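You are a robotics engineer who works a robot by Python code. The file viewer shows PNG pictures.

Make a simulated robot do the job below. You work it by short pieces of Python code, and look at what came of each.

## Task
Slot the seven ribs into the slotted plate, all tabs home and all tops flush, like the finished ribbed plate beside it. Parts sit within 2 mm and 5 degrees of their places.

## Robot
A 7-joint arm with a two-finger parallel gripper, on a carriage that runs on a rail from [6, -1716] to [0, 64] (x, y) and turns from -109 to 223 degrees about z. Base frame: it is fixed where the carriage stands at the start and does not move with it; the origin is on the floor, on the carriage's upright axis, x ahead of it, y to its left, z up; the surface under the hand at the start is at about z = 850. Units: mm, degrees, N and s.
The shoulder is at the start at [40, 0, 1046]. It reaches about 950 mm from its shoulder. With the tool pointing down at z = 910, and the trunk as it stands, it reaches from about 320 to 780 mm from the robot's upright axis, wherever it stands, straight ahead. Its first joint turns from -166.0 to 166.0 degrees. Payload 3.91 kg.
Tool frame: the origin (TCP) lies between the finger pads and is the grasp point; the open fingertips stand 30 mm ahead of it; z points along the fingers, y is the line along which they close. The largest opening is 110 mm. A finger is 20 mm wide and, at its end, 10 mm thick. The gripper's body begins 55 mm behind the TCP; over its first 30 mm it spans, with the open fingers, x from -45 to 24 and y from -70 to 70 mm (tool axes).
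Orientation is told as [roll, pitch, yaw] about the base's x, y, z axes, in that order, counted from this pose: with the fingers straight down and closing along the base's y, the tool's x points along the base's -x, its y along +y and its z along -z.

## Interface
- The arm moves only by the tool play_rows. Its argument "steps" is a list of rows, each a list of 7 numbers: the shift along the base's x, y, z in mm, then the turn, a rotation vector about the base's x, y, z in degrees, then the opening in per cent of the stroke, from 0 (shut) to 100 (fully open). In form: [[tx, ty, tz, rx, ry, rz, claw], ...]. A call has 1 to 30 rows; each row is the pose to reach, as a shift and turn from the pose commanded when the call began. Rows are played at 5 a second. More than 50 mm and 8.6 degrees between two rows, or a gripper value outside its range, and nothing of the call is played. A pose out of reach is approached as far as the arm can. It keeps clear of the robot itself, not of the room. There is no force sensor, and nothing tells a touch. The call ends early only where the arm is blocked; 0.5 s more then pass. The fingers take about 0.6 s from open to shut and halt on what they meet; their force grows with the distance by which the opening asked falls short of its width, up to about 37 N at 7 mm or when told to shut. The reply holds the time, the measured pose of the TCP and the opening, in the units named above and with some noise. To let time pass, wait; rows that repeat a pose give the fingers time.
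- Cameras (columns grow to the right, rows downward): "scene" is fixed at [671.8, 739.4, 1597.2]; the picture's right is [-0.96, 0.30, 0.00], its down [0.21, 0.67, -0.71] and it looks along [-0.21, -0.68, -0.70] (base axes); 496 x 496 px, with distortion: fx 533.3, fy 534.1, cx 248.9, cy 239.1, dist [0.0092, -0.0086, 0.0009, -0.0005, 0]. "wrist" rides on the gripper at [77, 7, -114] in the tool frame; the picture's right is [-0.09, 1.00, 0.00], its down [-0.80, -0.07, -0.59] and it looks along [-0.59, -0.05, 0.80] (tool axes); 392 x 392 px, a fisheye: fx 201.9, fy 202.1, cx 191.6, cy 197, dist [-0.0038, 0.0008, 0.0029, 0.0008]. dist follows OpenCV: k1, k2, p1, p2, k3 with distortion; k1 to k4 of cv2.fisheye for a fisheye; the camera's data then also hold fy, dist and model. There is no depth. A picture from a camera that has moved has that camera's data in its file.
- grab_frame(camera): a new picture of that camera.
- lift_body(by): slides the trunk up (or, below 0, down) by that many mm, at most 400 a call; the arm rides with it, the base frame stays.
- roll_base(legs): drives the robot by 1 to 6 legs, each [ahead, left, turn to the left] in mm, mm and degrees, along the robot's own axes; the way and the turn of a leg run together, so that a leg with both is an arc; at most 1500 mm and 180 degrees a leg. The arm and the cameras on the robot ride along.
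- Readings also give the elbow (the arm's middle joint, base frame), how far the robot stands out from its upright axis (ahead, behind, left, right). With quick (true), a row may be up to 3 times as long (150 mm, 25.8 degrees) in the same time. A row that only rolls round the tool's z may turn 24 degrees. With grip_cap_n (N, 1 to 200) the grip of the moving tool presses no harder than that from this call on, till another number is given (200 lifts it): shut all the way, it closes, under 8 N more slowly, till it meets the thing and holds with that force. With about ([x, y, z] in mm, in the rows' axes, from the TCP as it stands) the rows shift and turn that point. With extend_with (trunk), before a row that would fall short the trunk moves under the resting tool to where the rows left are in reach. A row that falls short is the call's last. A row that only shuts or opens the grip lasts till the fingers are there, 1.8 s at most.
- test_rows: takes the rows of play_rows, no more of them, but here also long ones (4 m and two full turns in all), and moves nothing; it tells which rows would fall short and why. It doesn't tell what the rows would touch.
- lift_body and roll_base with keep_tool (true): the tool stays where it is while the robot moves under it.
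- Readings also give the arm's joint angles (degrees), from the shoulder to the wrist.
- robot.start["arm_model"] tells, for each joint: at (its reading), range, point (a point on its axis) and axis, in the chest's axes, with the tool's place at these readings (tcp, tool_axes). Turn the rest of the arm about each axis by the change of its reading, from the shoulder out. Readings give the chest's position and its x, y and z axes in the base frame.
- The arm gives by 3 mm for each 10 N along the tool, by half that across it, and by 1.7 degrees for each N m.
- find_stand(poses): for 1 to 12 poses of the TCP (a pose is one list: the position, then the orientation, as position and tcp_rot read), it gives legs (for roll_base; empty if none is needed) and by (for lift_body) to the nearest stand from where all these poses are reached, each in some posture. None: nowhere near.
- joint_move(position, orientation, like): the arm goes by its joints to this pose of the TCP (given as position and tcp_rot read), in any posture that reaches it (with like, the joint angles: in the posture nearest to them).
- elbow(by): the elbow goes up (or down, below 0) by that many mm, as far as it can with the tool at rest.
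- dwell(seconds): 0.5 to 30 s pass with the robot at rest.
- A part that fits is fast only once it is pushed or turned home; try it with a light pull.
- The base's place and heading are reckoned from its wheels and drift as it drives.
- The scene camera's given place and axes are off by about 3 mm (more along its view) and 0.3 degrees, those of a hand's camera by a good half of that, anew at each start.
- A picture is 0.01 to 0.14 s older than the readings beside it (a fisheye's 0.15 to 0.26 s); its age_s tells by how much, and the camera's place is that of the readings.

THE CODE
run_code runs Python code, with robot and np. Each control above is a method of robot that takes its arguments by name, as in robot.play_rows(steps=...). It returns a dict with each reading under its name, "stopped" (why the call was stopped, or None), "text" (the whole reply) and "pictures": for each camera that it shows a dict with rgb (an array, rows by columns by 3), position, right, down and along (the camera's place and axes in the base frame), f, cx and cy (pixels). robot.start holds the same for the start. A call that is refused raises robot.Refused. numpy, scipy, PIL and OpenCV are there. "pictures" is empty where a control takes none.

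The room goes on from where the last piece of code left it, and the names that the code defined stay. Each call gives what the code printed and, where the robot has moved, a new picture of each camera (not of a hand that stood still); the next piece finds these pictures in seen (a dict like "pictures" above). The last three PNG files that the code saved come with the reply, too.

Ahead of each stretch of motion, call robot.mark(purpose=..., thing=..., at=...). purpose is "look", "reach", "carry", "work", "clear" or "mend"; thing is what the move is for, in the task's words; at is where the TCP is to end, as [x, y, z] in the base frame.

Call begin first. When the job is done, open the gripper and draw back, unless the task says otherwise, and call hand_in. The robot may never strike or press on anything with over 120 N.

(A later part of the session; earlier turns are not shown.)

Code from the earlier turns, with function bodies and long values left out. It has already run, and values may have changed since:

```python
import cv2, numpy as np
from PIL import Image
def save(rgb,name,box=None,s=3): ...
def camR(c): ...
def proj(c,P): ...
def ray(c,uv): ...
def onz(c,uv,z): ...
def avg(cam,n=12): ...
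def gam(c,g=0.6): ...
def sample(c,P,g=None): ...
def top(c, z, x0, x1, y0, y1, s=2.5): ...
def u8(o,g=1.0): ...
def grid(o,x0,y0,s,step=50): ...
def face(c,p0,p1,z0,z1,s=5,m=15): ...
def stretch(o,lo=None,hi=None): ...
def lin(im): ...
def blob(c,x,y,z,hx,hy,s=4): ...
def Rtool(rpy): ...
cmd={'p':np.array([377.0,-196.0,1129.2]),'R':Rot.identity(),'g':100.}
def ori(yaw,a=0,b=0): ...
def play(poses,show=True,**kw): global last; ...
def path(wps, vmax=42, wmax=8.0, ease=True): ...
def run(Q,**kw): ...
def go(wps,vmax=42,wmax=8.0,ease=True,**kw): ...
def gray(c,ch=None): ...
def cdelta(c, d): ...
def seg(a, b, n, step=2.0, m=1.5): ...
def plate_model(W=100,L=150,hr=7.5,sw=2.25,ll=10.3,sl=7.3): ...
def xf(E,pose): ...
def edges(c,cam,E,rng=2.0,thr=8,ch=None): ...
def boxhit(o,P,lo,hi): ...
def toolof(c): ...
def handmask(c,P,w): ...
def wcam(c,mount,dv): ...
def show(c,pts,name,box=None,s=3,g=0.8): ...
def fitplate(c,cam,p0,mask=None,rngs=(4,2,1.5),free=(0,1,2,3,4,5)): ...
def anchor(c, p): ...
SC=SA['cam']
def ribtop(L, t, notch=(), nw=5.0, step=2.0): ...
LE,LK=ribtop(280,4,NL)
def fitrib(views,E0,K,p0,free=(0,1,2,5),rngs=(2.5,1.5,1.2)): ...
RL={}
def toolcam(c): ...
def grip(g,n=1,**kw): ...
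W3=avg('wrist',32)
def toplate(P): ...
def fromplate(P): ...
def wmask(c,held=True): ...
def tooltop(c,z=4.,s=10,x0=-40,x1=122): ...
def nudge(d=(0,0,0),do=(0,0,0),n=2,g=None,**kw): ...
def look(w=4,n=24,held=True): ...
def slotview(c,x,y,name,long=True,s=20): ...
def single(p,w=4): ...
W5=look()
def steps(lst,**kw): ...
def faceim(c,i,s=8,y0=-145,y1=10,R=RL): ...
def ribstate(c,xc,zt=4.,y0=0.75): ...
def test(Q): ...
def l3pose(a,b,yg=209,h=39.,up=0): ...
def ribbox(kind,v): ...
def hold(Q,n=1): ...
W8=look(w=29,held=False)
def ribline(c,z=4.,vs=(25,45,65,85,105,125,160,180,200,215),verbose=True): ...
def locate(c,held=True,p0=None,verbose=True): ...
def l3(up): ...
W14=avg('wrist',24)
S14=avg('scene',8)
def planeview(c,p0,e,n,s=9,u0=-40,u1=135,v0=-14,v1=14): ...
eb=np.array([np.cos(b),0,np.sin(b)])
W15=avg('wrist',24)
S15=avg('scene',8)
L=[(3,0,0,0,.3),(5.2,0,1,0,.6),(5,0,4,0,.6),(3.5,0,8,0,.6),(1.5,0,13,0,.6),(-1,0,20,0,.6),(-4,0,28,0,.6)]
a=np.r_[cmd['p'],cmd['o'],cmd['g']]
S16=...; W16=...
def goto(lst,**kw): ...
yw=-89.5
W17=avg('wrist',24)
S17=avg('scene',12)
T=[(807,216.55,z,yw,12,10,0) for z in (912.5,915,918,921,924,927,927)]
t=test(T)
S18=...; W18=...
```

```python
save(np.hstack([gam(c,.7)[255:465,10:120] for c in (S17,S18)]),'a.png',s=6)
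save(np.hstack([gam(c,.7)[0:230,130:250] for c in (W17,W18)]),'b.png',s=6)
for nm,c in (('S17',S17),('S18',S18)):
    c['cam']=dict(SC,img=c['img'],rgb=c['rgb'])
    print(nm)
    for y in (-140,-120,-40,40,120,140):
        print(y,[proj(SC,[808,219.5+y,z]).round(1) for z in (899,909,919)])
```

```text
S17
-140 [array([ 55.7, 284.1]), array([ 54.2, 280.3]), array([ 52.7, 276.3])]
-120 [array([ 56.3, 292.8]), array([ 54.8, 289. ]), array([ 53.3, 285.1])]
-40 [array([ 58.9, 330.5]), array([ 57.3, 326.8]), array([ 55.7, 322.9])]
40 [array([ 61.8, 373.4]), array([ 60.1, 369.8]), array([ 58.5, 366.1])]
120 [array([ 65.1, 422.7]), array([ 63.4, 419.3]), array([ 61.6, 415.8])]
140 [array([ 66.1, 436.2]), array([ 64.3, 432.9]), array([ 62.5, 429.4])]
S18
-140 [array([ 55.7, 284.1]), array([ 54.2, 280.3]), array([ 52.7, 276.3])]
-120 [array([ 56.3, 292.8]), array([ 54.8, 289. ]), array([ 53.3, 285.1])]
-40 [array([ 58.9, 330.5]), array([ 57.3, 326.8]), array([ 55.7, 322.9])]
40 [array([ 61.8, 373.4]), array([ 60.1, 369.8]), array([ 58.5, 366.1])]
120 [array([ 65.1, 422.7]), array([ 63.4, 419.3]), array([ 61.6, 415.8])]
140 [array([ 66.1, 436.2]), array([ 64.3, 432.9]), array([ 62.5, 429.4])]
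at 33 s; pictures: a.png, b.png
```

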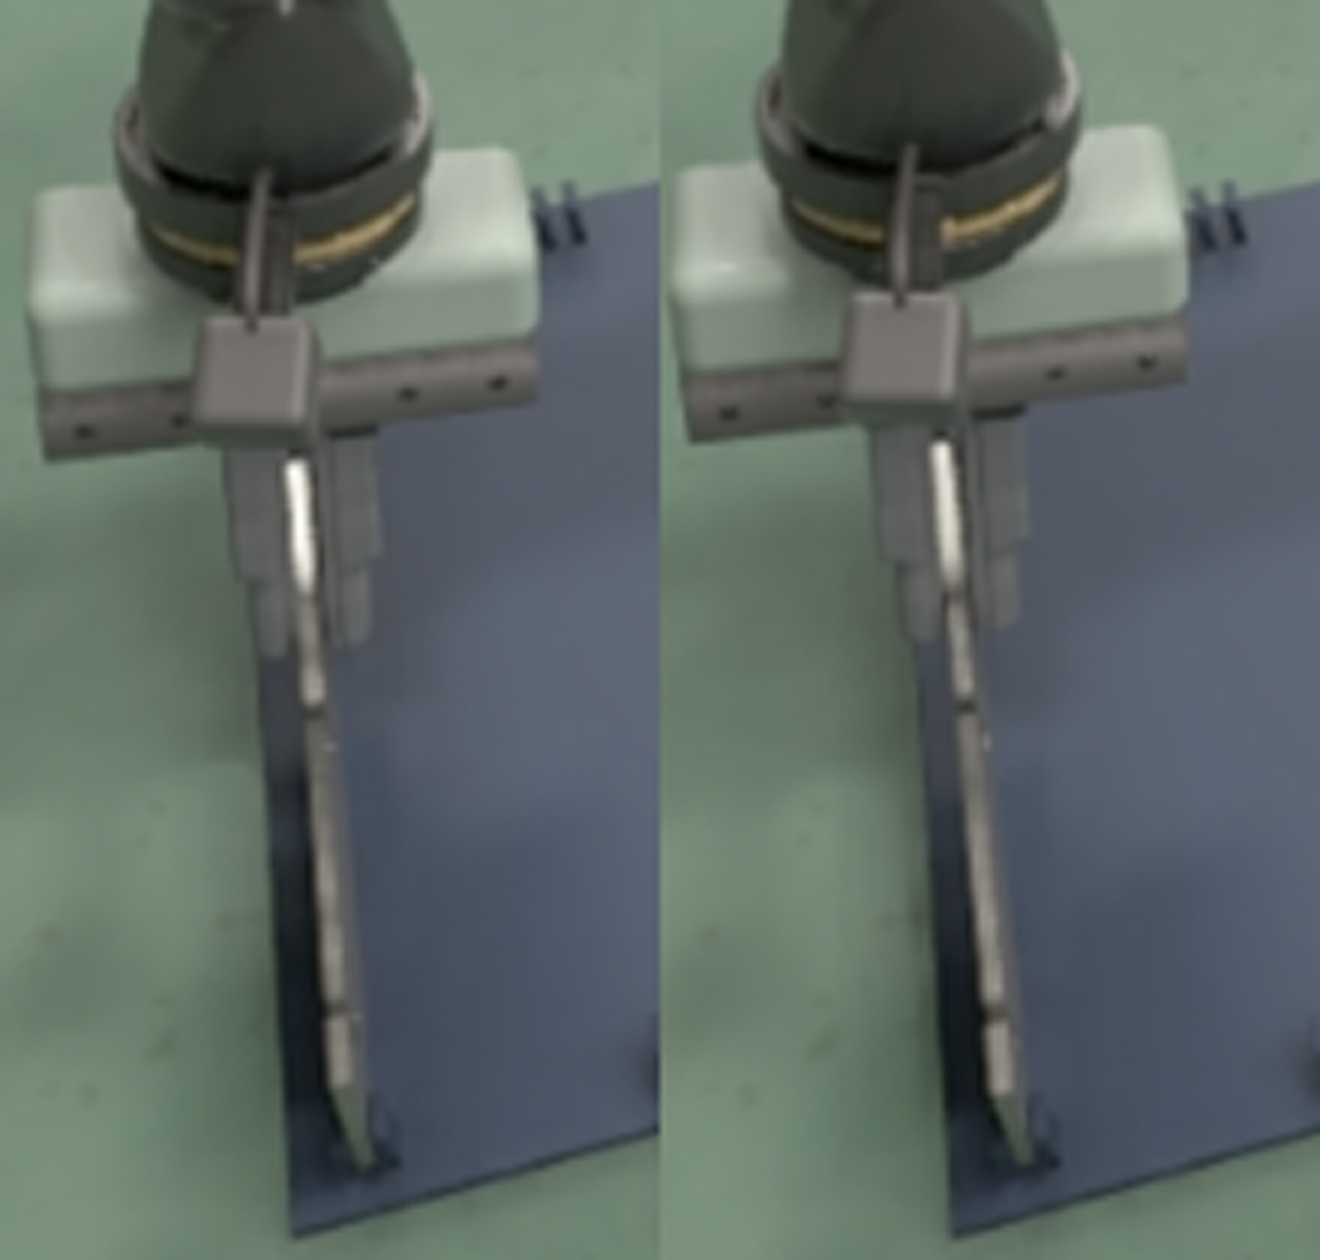

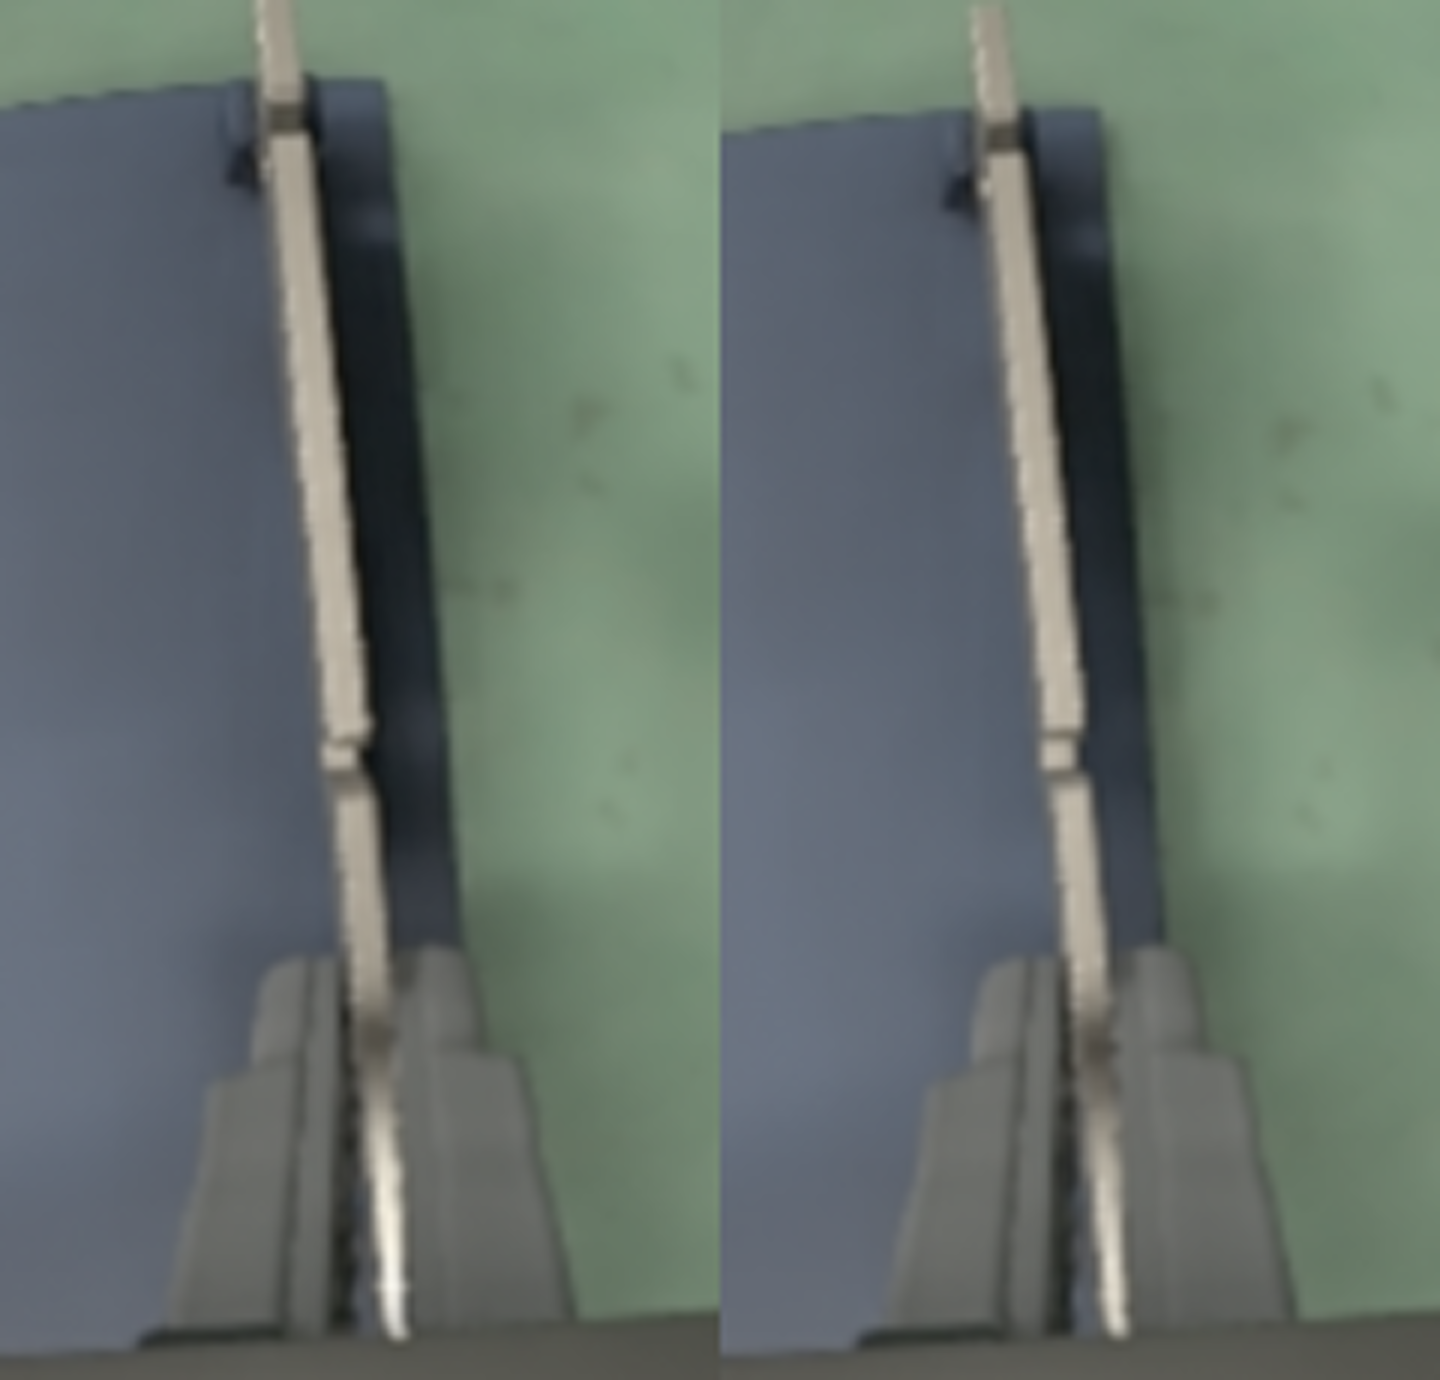

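```python
T=[(804,216.55,925,yw,10.6,10,0),(801.7,216.55,924,yw,9.3,10,0)]
T2=[(801.7-0.28*s*0.12,216.55-0.96*s,924+0.28*s,yw,9.3,10,0) for s in (3,6,9,12.5,16,20,24,24)]
t=test(T+T2); print(t)
if 'every' in t:
    goto(T+T2,grip_cap_n=200)
    W19=avg('wrist',24); W19['w']=4; S19=avg('scene',12)
    save(np.hstack([gam(c,.7)[245:465,10:120] for c in (S18,S19)]),'a.png',s=6)
    save(np.hstack([gam(c,.7)[0:230,130:250] for c in (W18,W19)]),'b.png',s=6)
```

```text
every row is in reach
t 35.7 cmd [800.89 193.51 930.72] [  9.53   9.78 -87.87] | pos [799.6, 210.3, 923.7] [8.6, 11.6, -88.3] w 4.1 stop None q [-8.9, 72.3, -4.3, 23.9, 15.3, 74.2, 94.1] chest [1.1, 66.0, 1046.5]
at 36 s; pictures: scene, wrist, a.png, b.png
```

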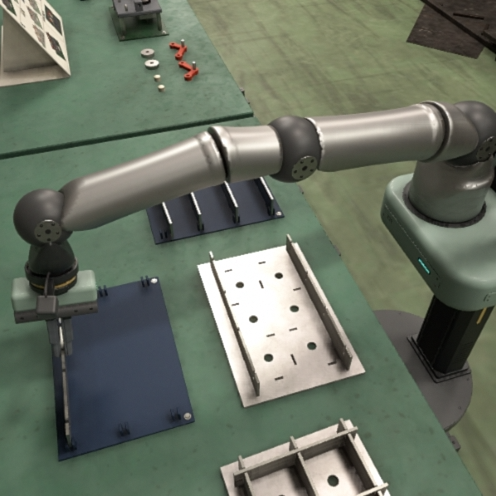

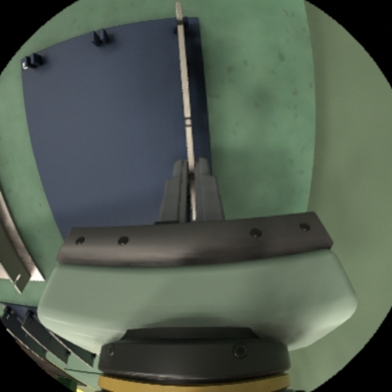

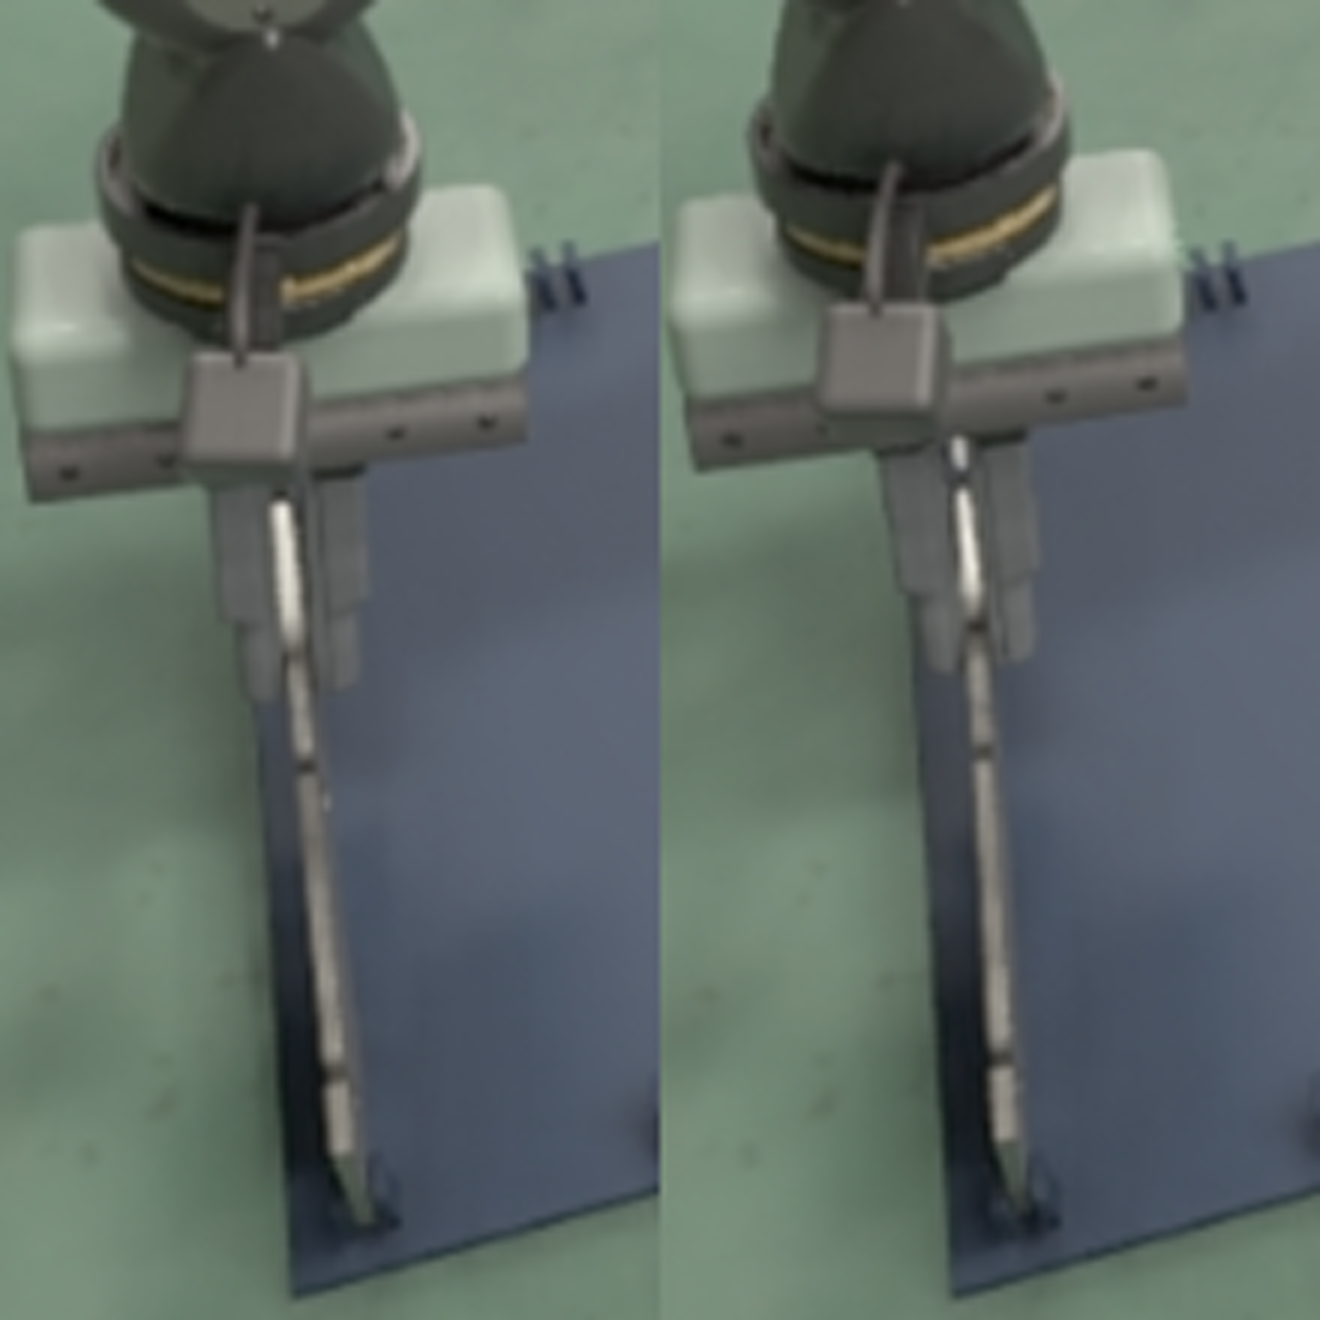

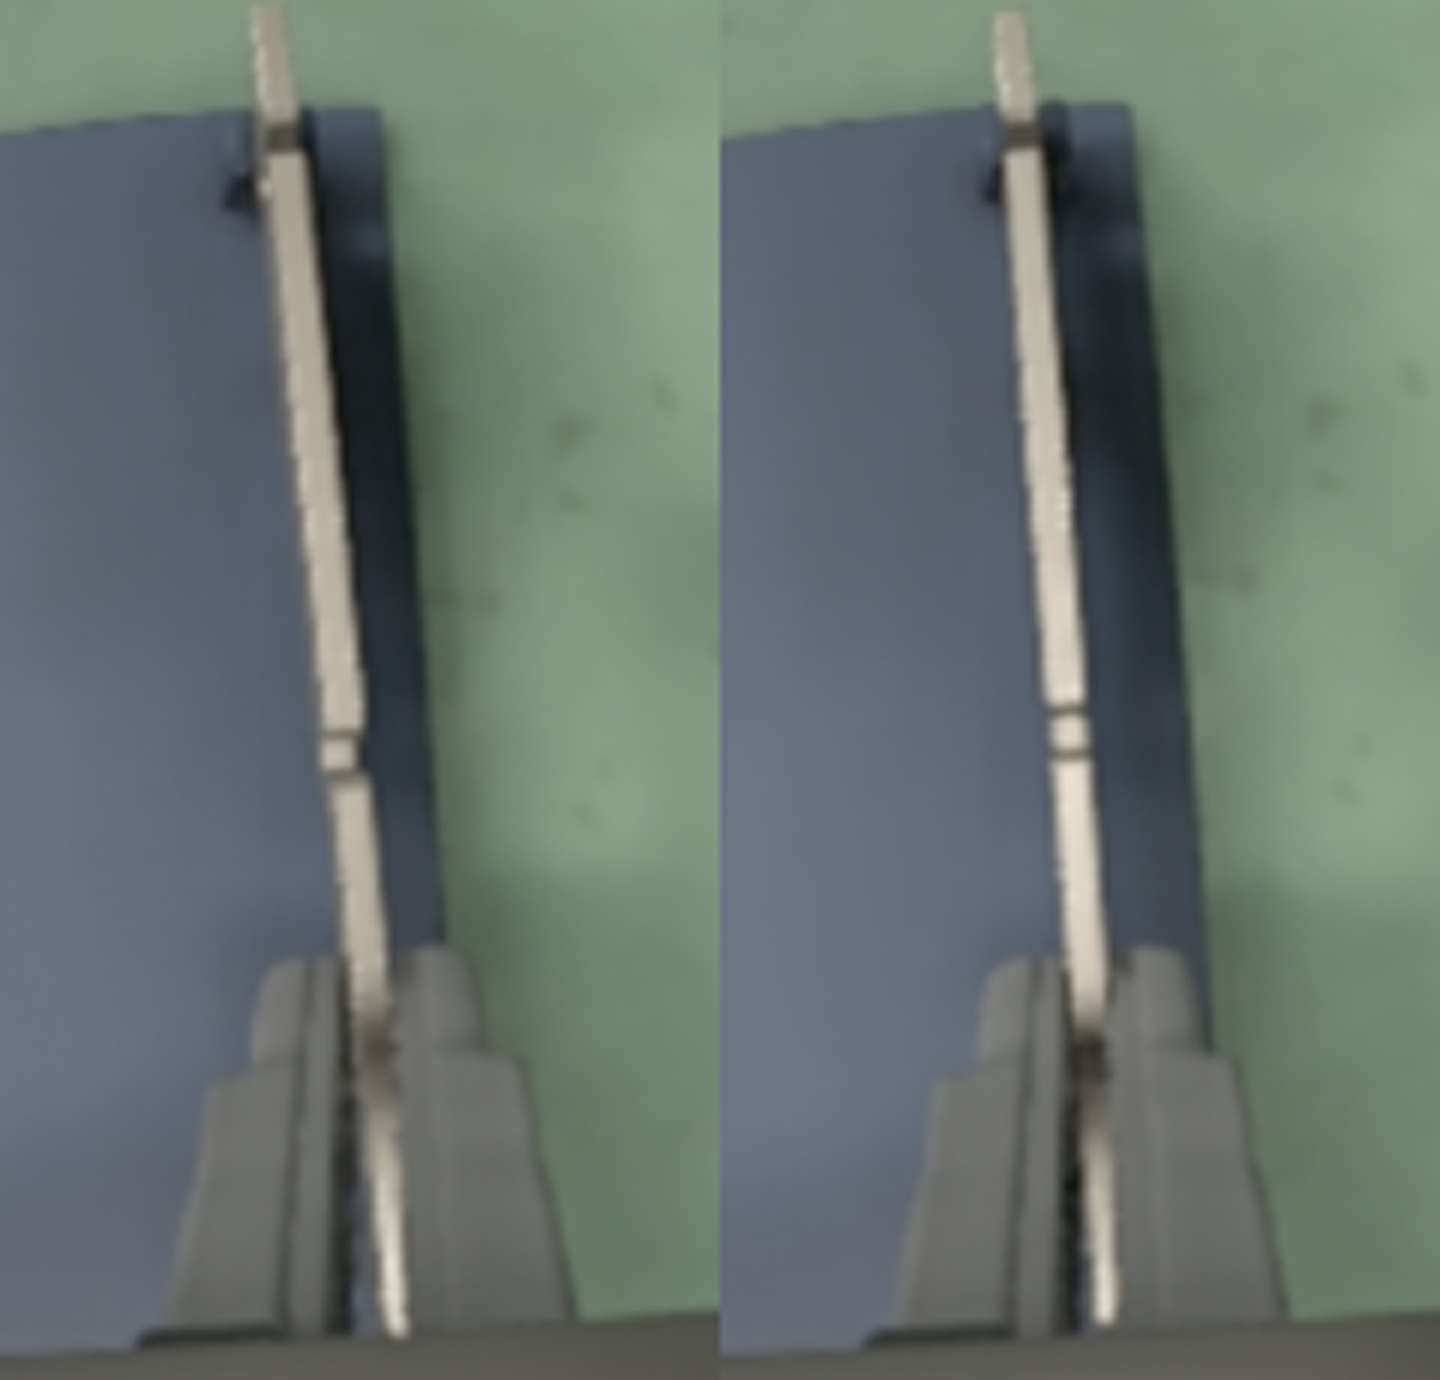

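```python
goto([(800.5,201,927,yw,9.2,10.7,0),(800.2,208.5,924.2,yw,9.0,11.3,0),(800.2,208.5,924.2,yw,9.0,11.3,0)])
W20=avg('wrist',32); W20['w']=4; S20=avg('scene',12)
save(np.vstack([gam(c,.55)[5:80,0:215] for c in (W14,W20)]),'a.png',s=7)
save(np.hstack([gam(c,.5)[405:462,45:135] for c in (S14,S20)]),'b.png',s=9)
save(np.hstack([gam(W8,.5)[0:50,255:315],gam(W3,.5)[25:75,15:75],gam(W5,.5)[25:75,15:75]]),'c.png',s=9)
```

```text
t 36.4 cmd [800.2 208.5 924.2] [  9.27  11.08 -87.71] | pos [799.5, 209.8, 923.5] [8.9, 12.1, -88.4] w 3.7 stop None q [-8.9, 72.3, -4.0, 24.4, 15.4, 73.5, 94.2] chest [0.2, 64.9, 1045.7]
at 36 s; pictures: scene, wrist, a.png, b.png, c.png
```

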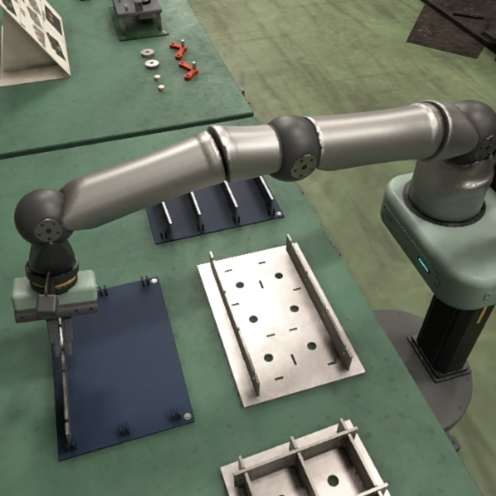

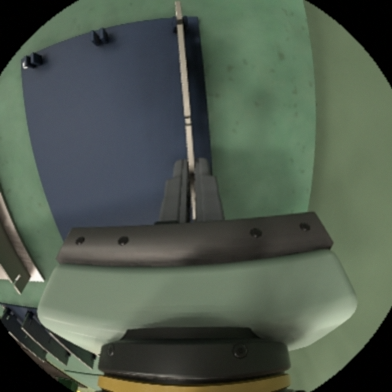

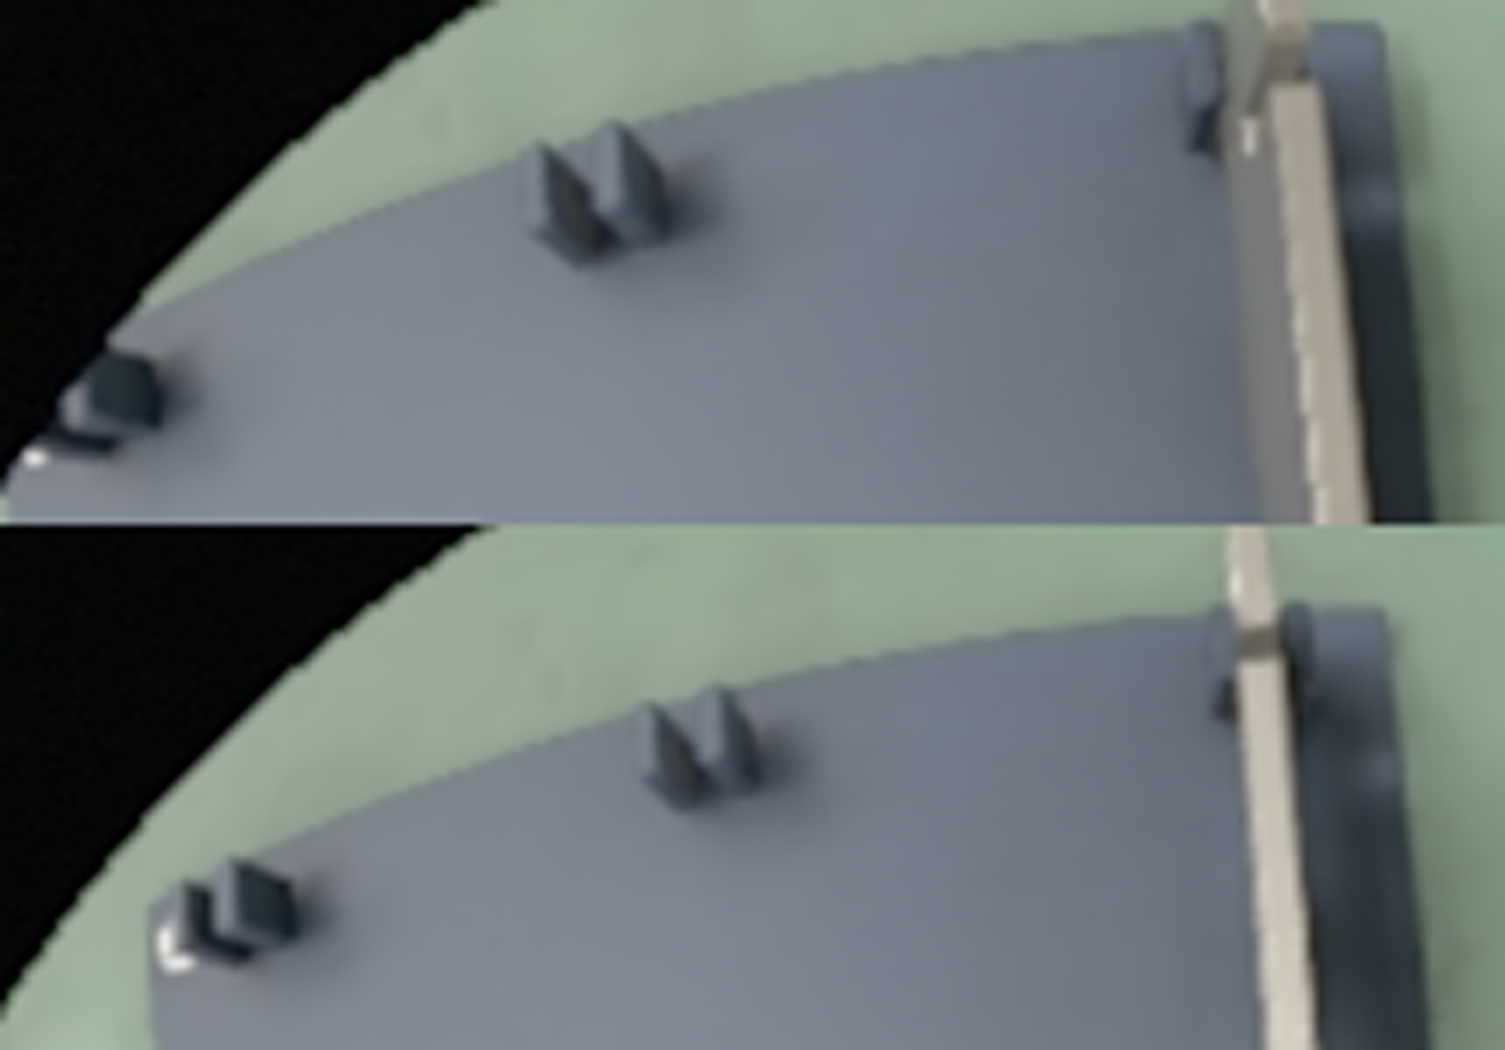

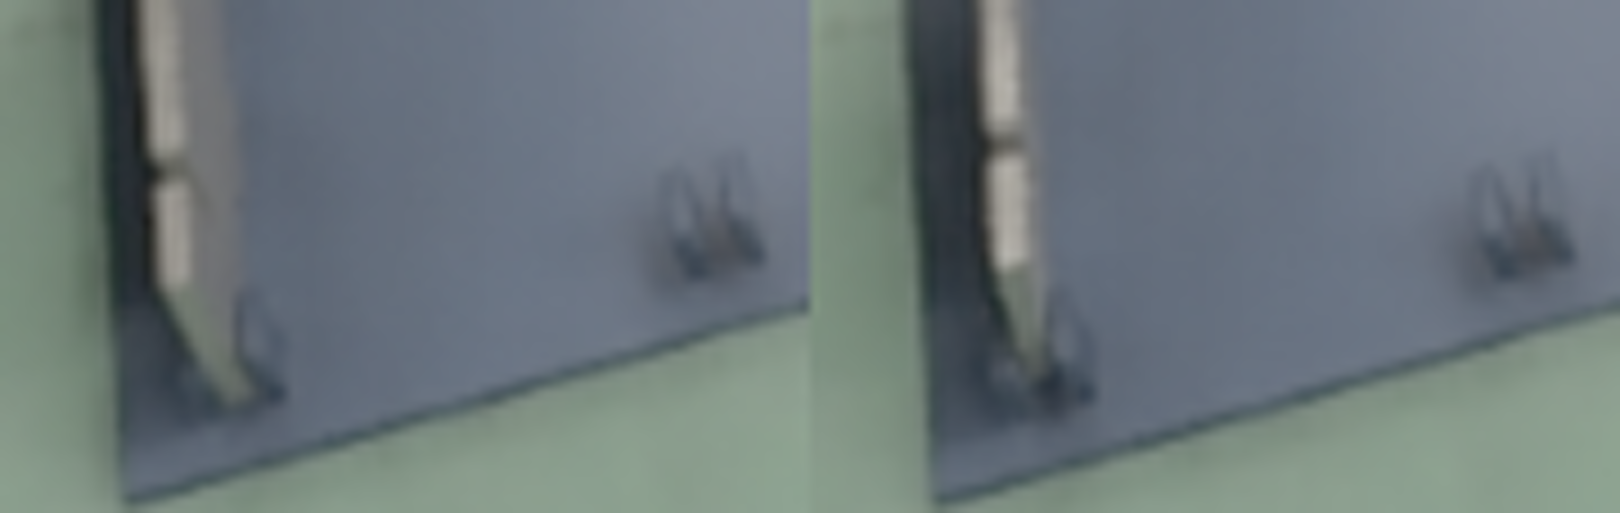

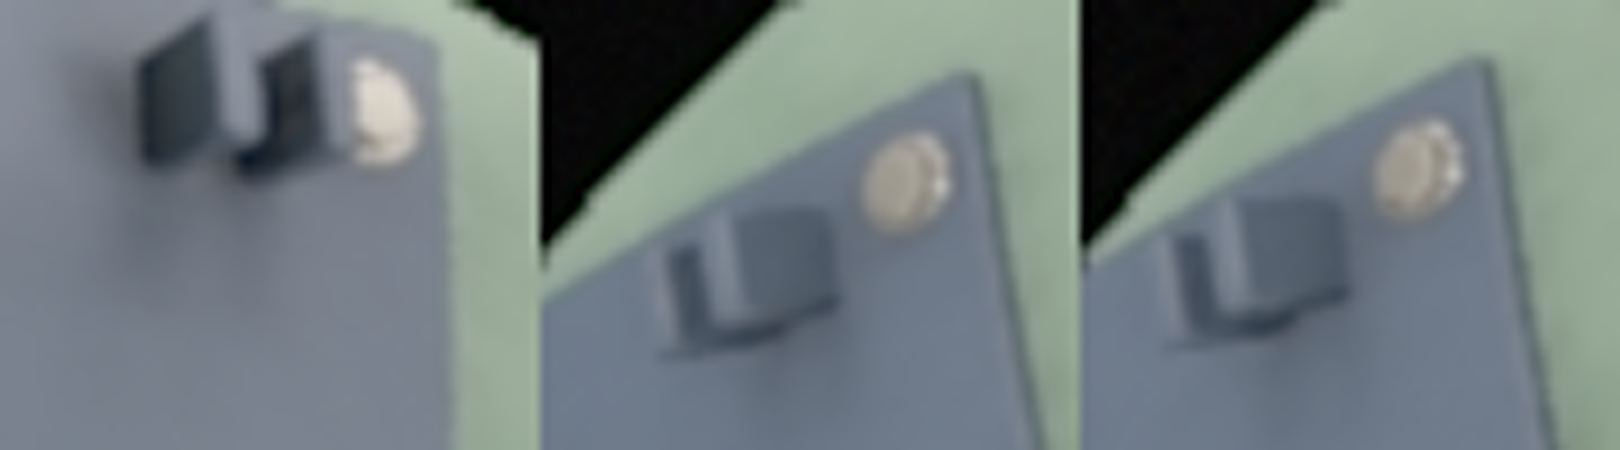

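```python
def planeof(rpy):
    n=Rtool(rpy)[:,1]; return np.degrees(np.arcsin(n[2])).round(2),np.degrees(np.arctan2(n[1],n[0])).round(2)
yw=-90.0
T=[(800.8,209.3,924,yw,8.25,12,0)]+[(800.8-0.28*s*0.145,209.3-0.96*s,924+0.28*s,yw,8.25,12,0) for s in (3,6,6)]
t=test(T); print(t)
if 'every' in t:
    r=goto(T); print(planeof(r['tcp_rot']),planeof(cmd['R'].as_euler('xyz',degrees=True)))
    W21=avg('wrist',24); W21['w']=4; S21=avg('scene',12)
    save(np.hstack([gam(c,.5)[405:462,45:90] for c in (S20,S21)]),'a.png',s=12)
    save(np.hstack([gam(c,.6)[0:130,150:220] for c in (W20,W21)]),'b.png',s=9)
```

```text
every row is in reach
t 37.3 cmd [800.56 203.54 925.68] [  8.43  11.87 -88.25] | pos [799.5, 207.9, 922.7] [7.9, 12.4, -88.7] w 3.8 stop None q [-8.4, 75.1, -3.9, 18.6, 15.5, 77.2, 95.0] chest [2.1, 64.2, 1045.7]
(np.float64(7.71), np.float64(-0.41)) (np.float64(8.25), np.float64(0.0))
at 37 s; pictures: scene, wrist, a.png, b.png
```

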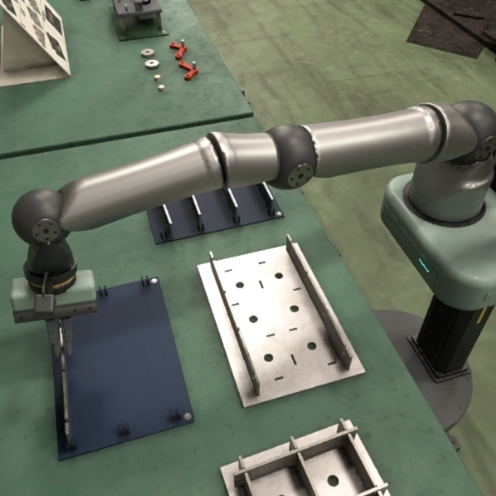

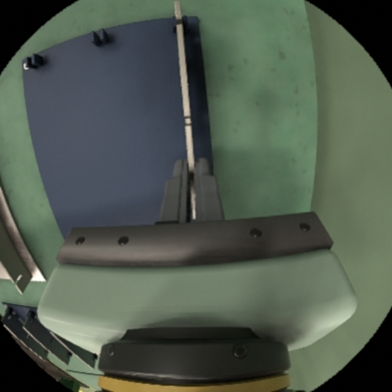

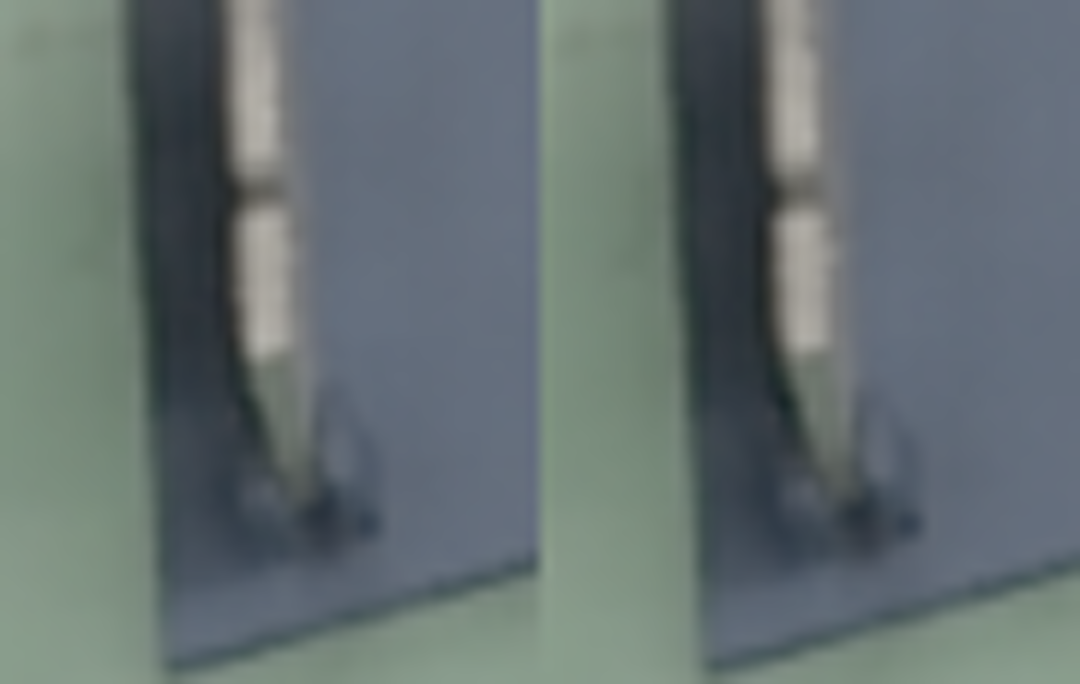

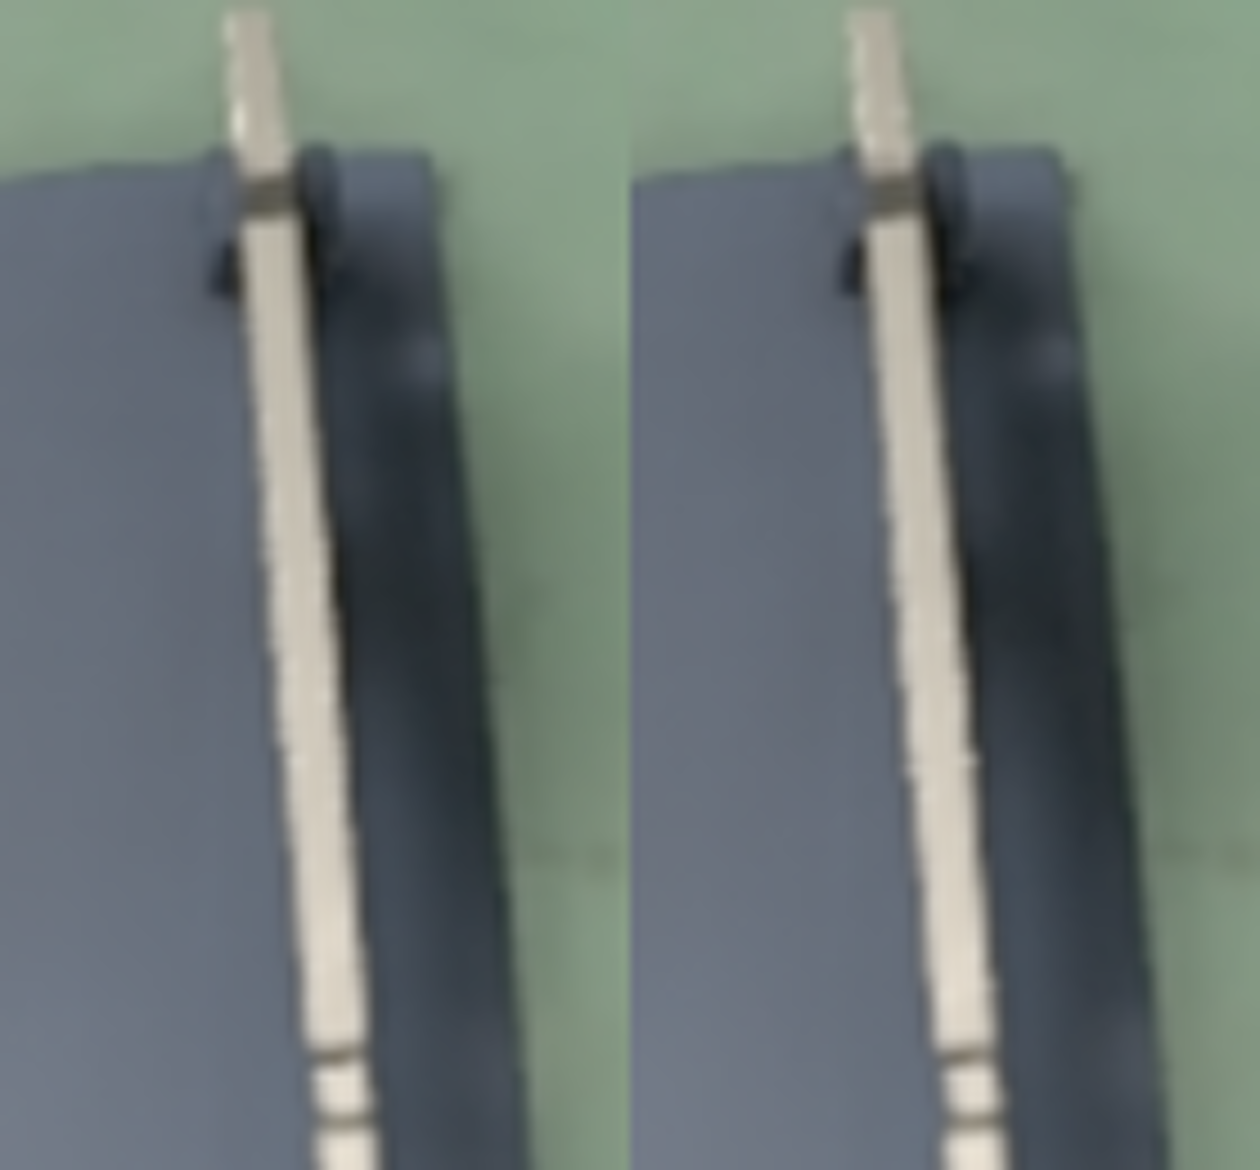

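```python
def rackE(x0,x1,y0,y1,z=854):
    E=[seg((x0,y0,z),(x0,y1,z),(1,0,0),3,6),seg((x1,y0,z),(x1,y1,z),(-1,0,0),3,6),seg((x0,y0,z),(x1,y0,z),(0,1,0),3,6),seg((x0,y1,z),(x1,y1,z),(0,-1,0),3,6)]
    return np.vstack(E)
Image.fromarray(grid(u8(top(dict(SC,img=S21['img']),854,625,845,55,385,4),0.6),625,55,4,10)).save('a.png')
Image.fromarray(grid(u8(top(W21,854,625,845,200,385,5),0.6),625,200,5,10)).save('b.png')
Image.fromarray(grid(u8(top(W5['cam'],854,625,765,55,200,7),0.6),625,55,7,10)).save('c.png')
```

```text
at 37 s; pictures: a.png, b.png, c.png
```

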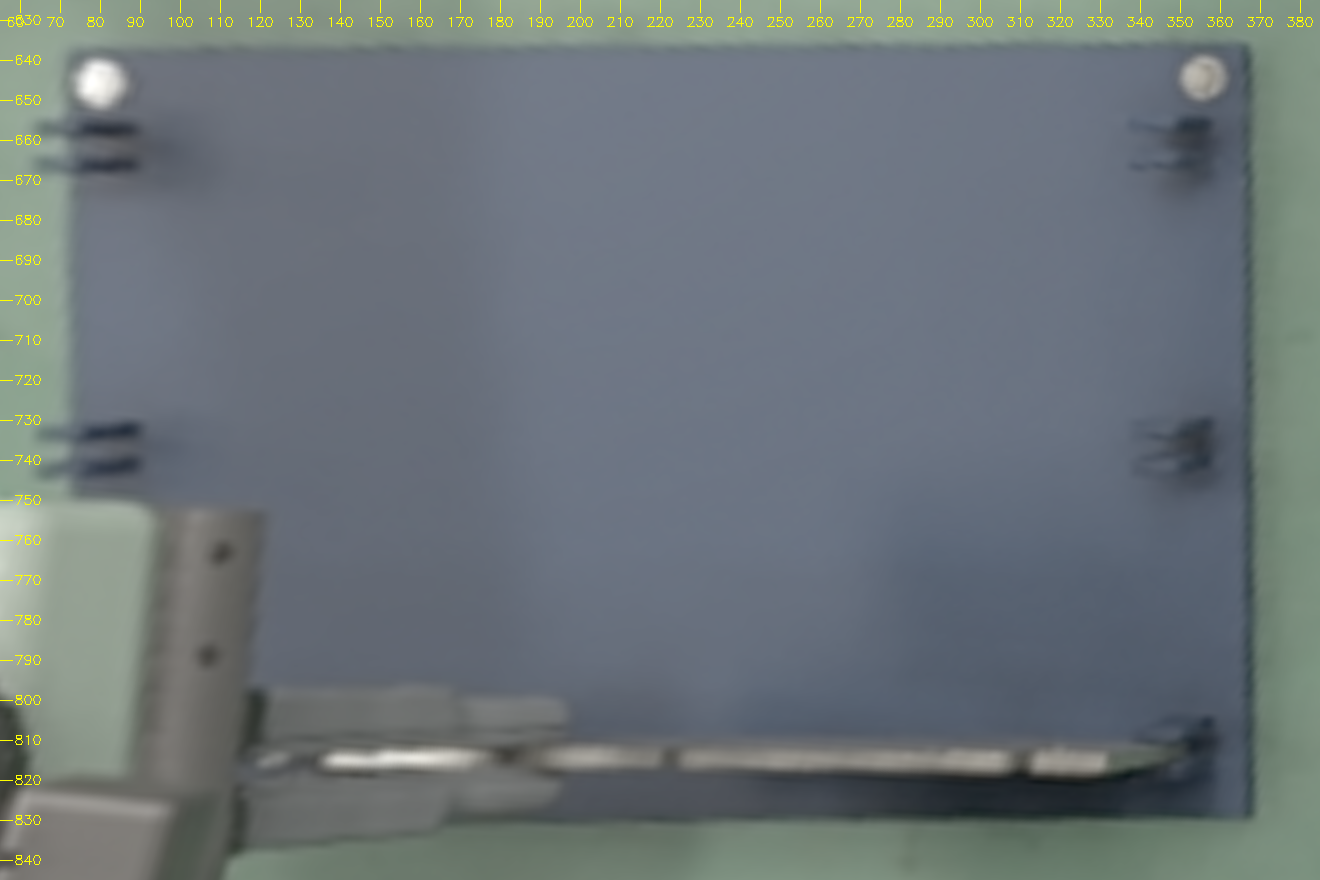

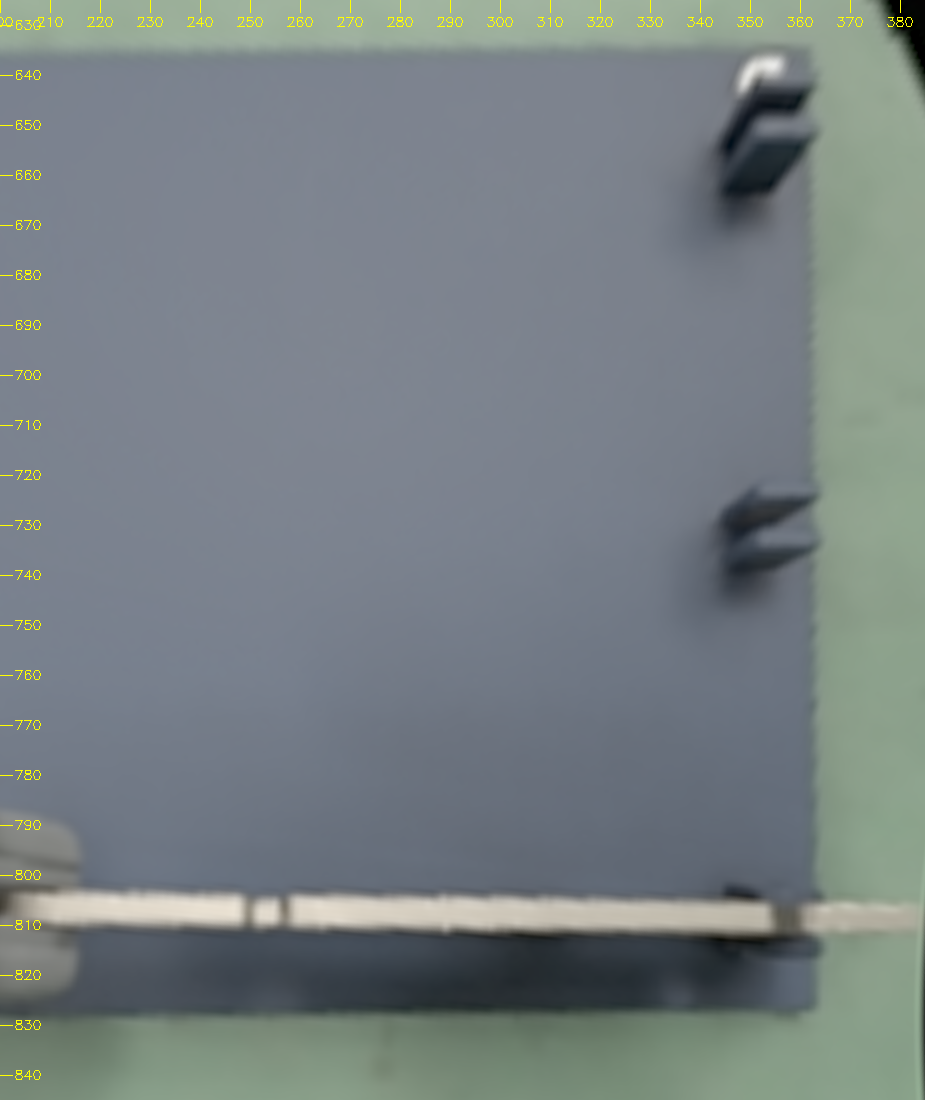

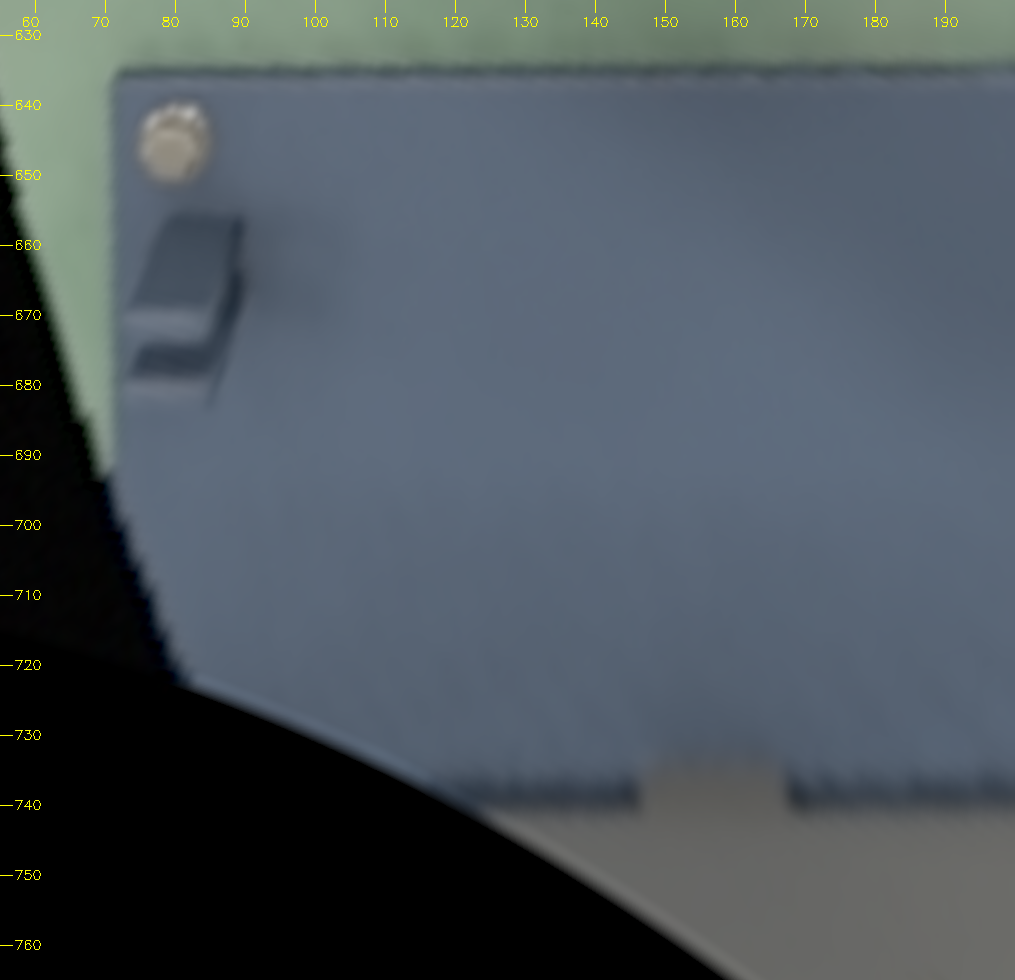

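```python
T=[(800.8-0.28*s*0.145+0.02*(s-6),209.3-0.96*s,924+0.28*s,yw,8.25-0.03*(s-6),12,0) for s in (9,12,15,17.5,20,20)]
t=test(T); print(t)
if 'every' in t:
    r=goto(T); print(planeof(r['tcp_rot']),planeof(cmd['R'].as_euler('xyz',degrees=True)))
    W22=avg('wrist',24); W22['w']=4; S22=avg('scene',12)
    save(np.hstack([gam(c,.5)[405:462,45:90] for c in (S21,S22)]),'a.png',s=12)
    save(np.hstack([gam(c,.6)[0:130,150:220] for c in (W21,W22)]),'b.png',s=9)
```

```text
every row is in reach
t 39.2 cmd [800.27 190.1  929.6 ] [  8.    11.89 -88.34] | pos [800.4, 189.1, 929.7] [7.9, 11.8, -88.5] w 3.8 stop None q [-7.2, 74.1, -4.1, 19.6, 15.2, 77.6, 93.6] chest [0.5, 63.0, 1045.6]
(np.float64(7.73), np.float64(-0.13)) (np.float64(7.83), np.float64(0.0))
at 39 s; pictures: scene, wrist, a.png, b.png
```

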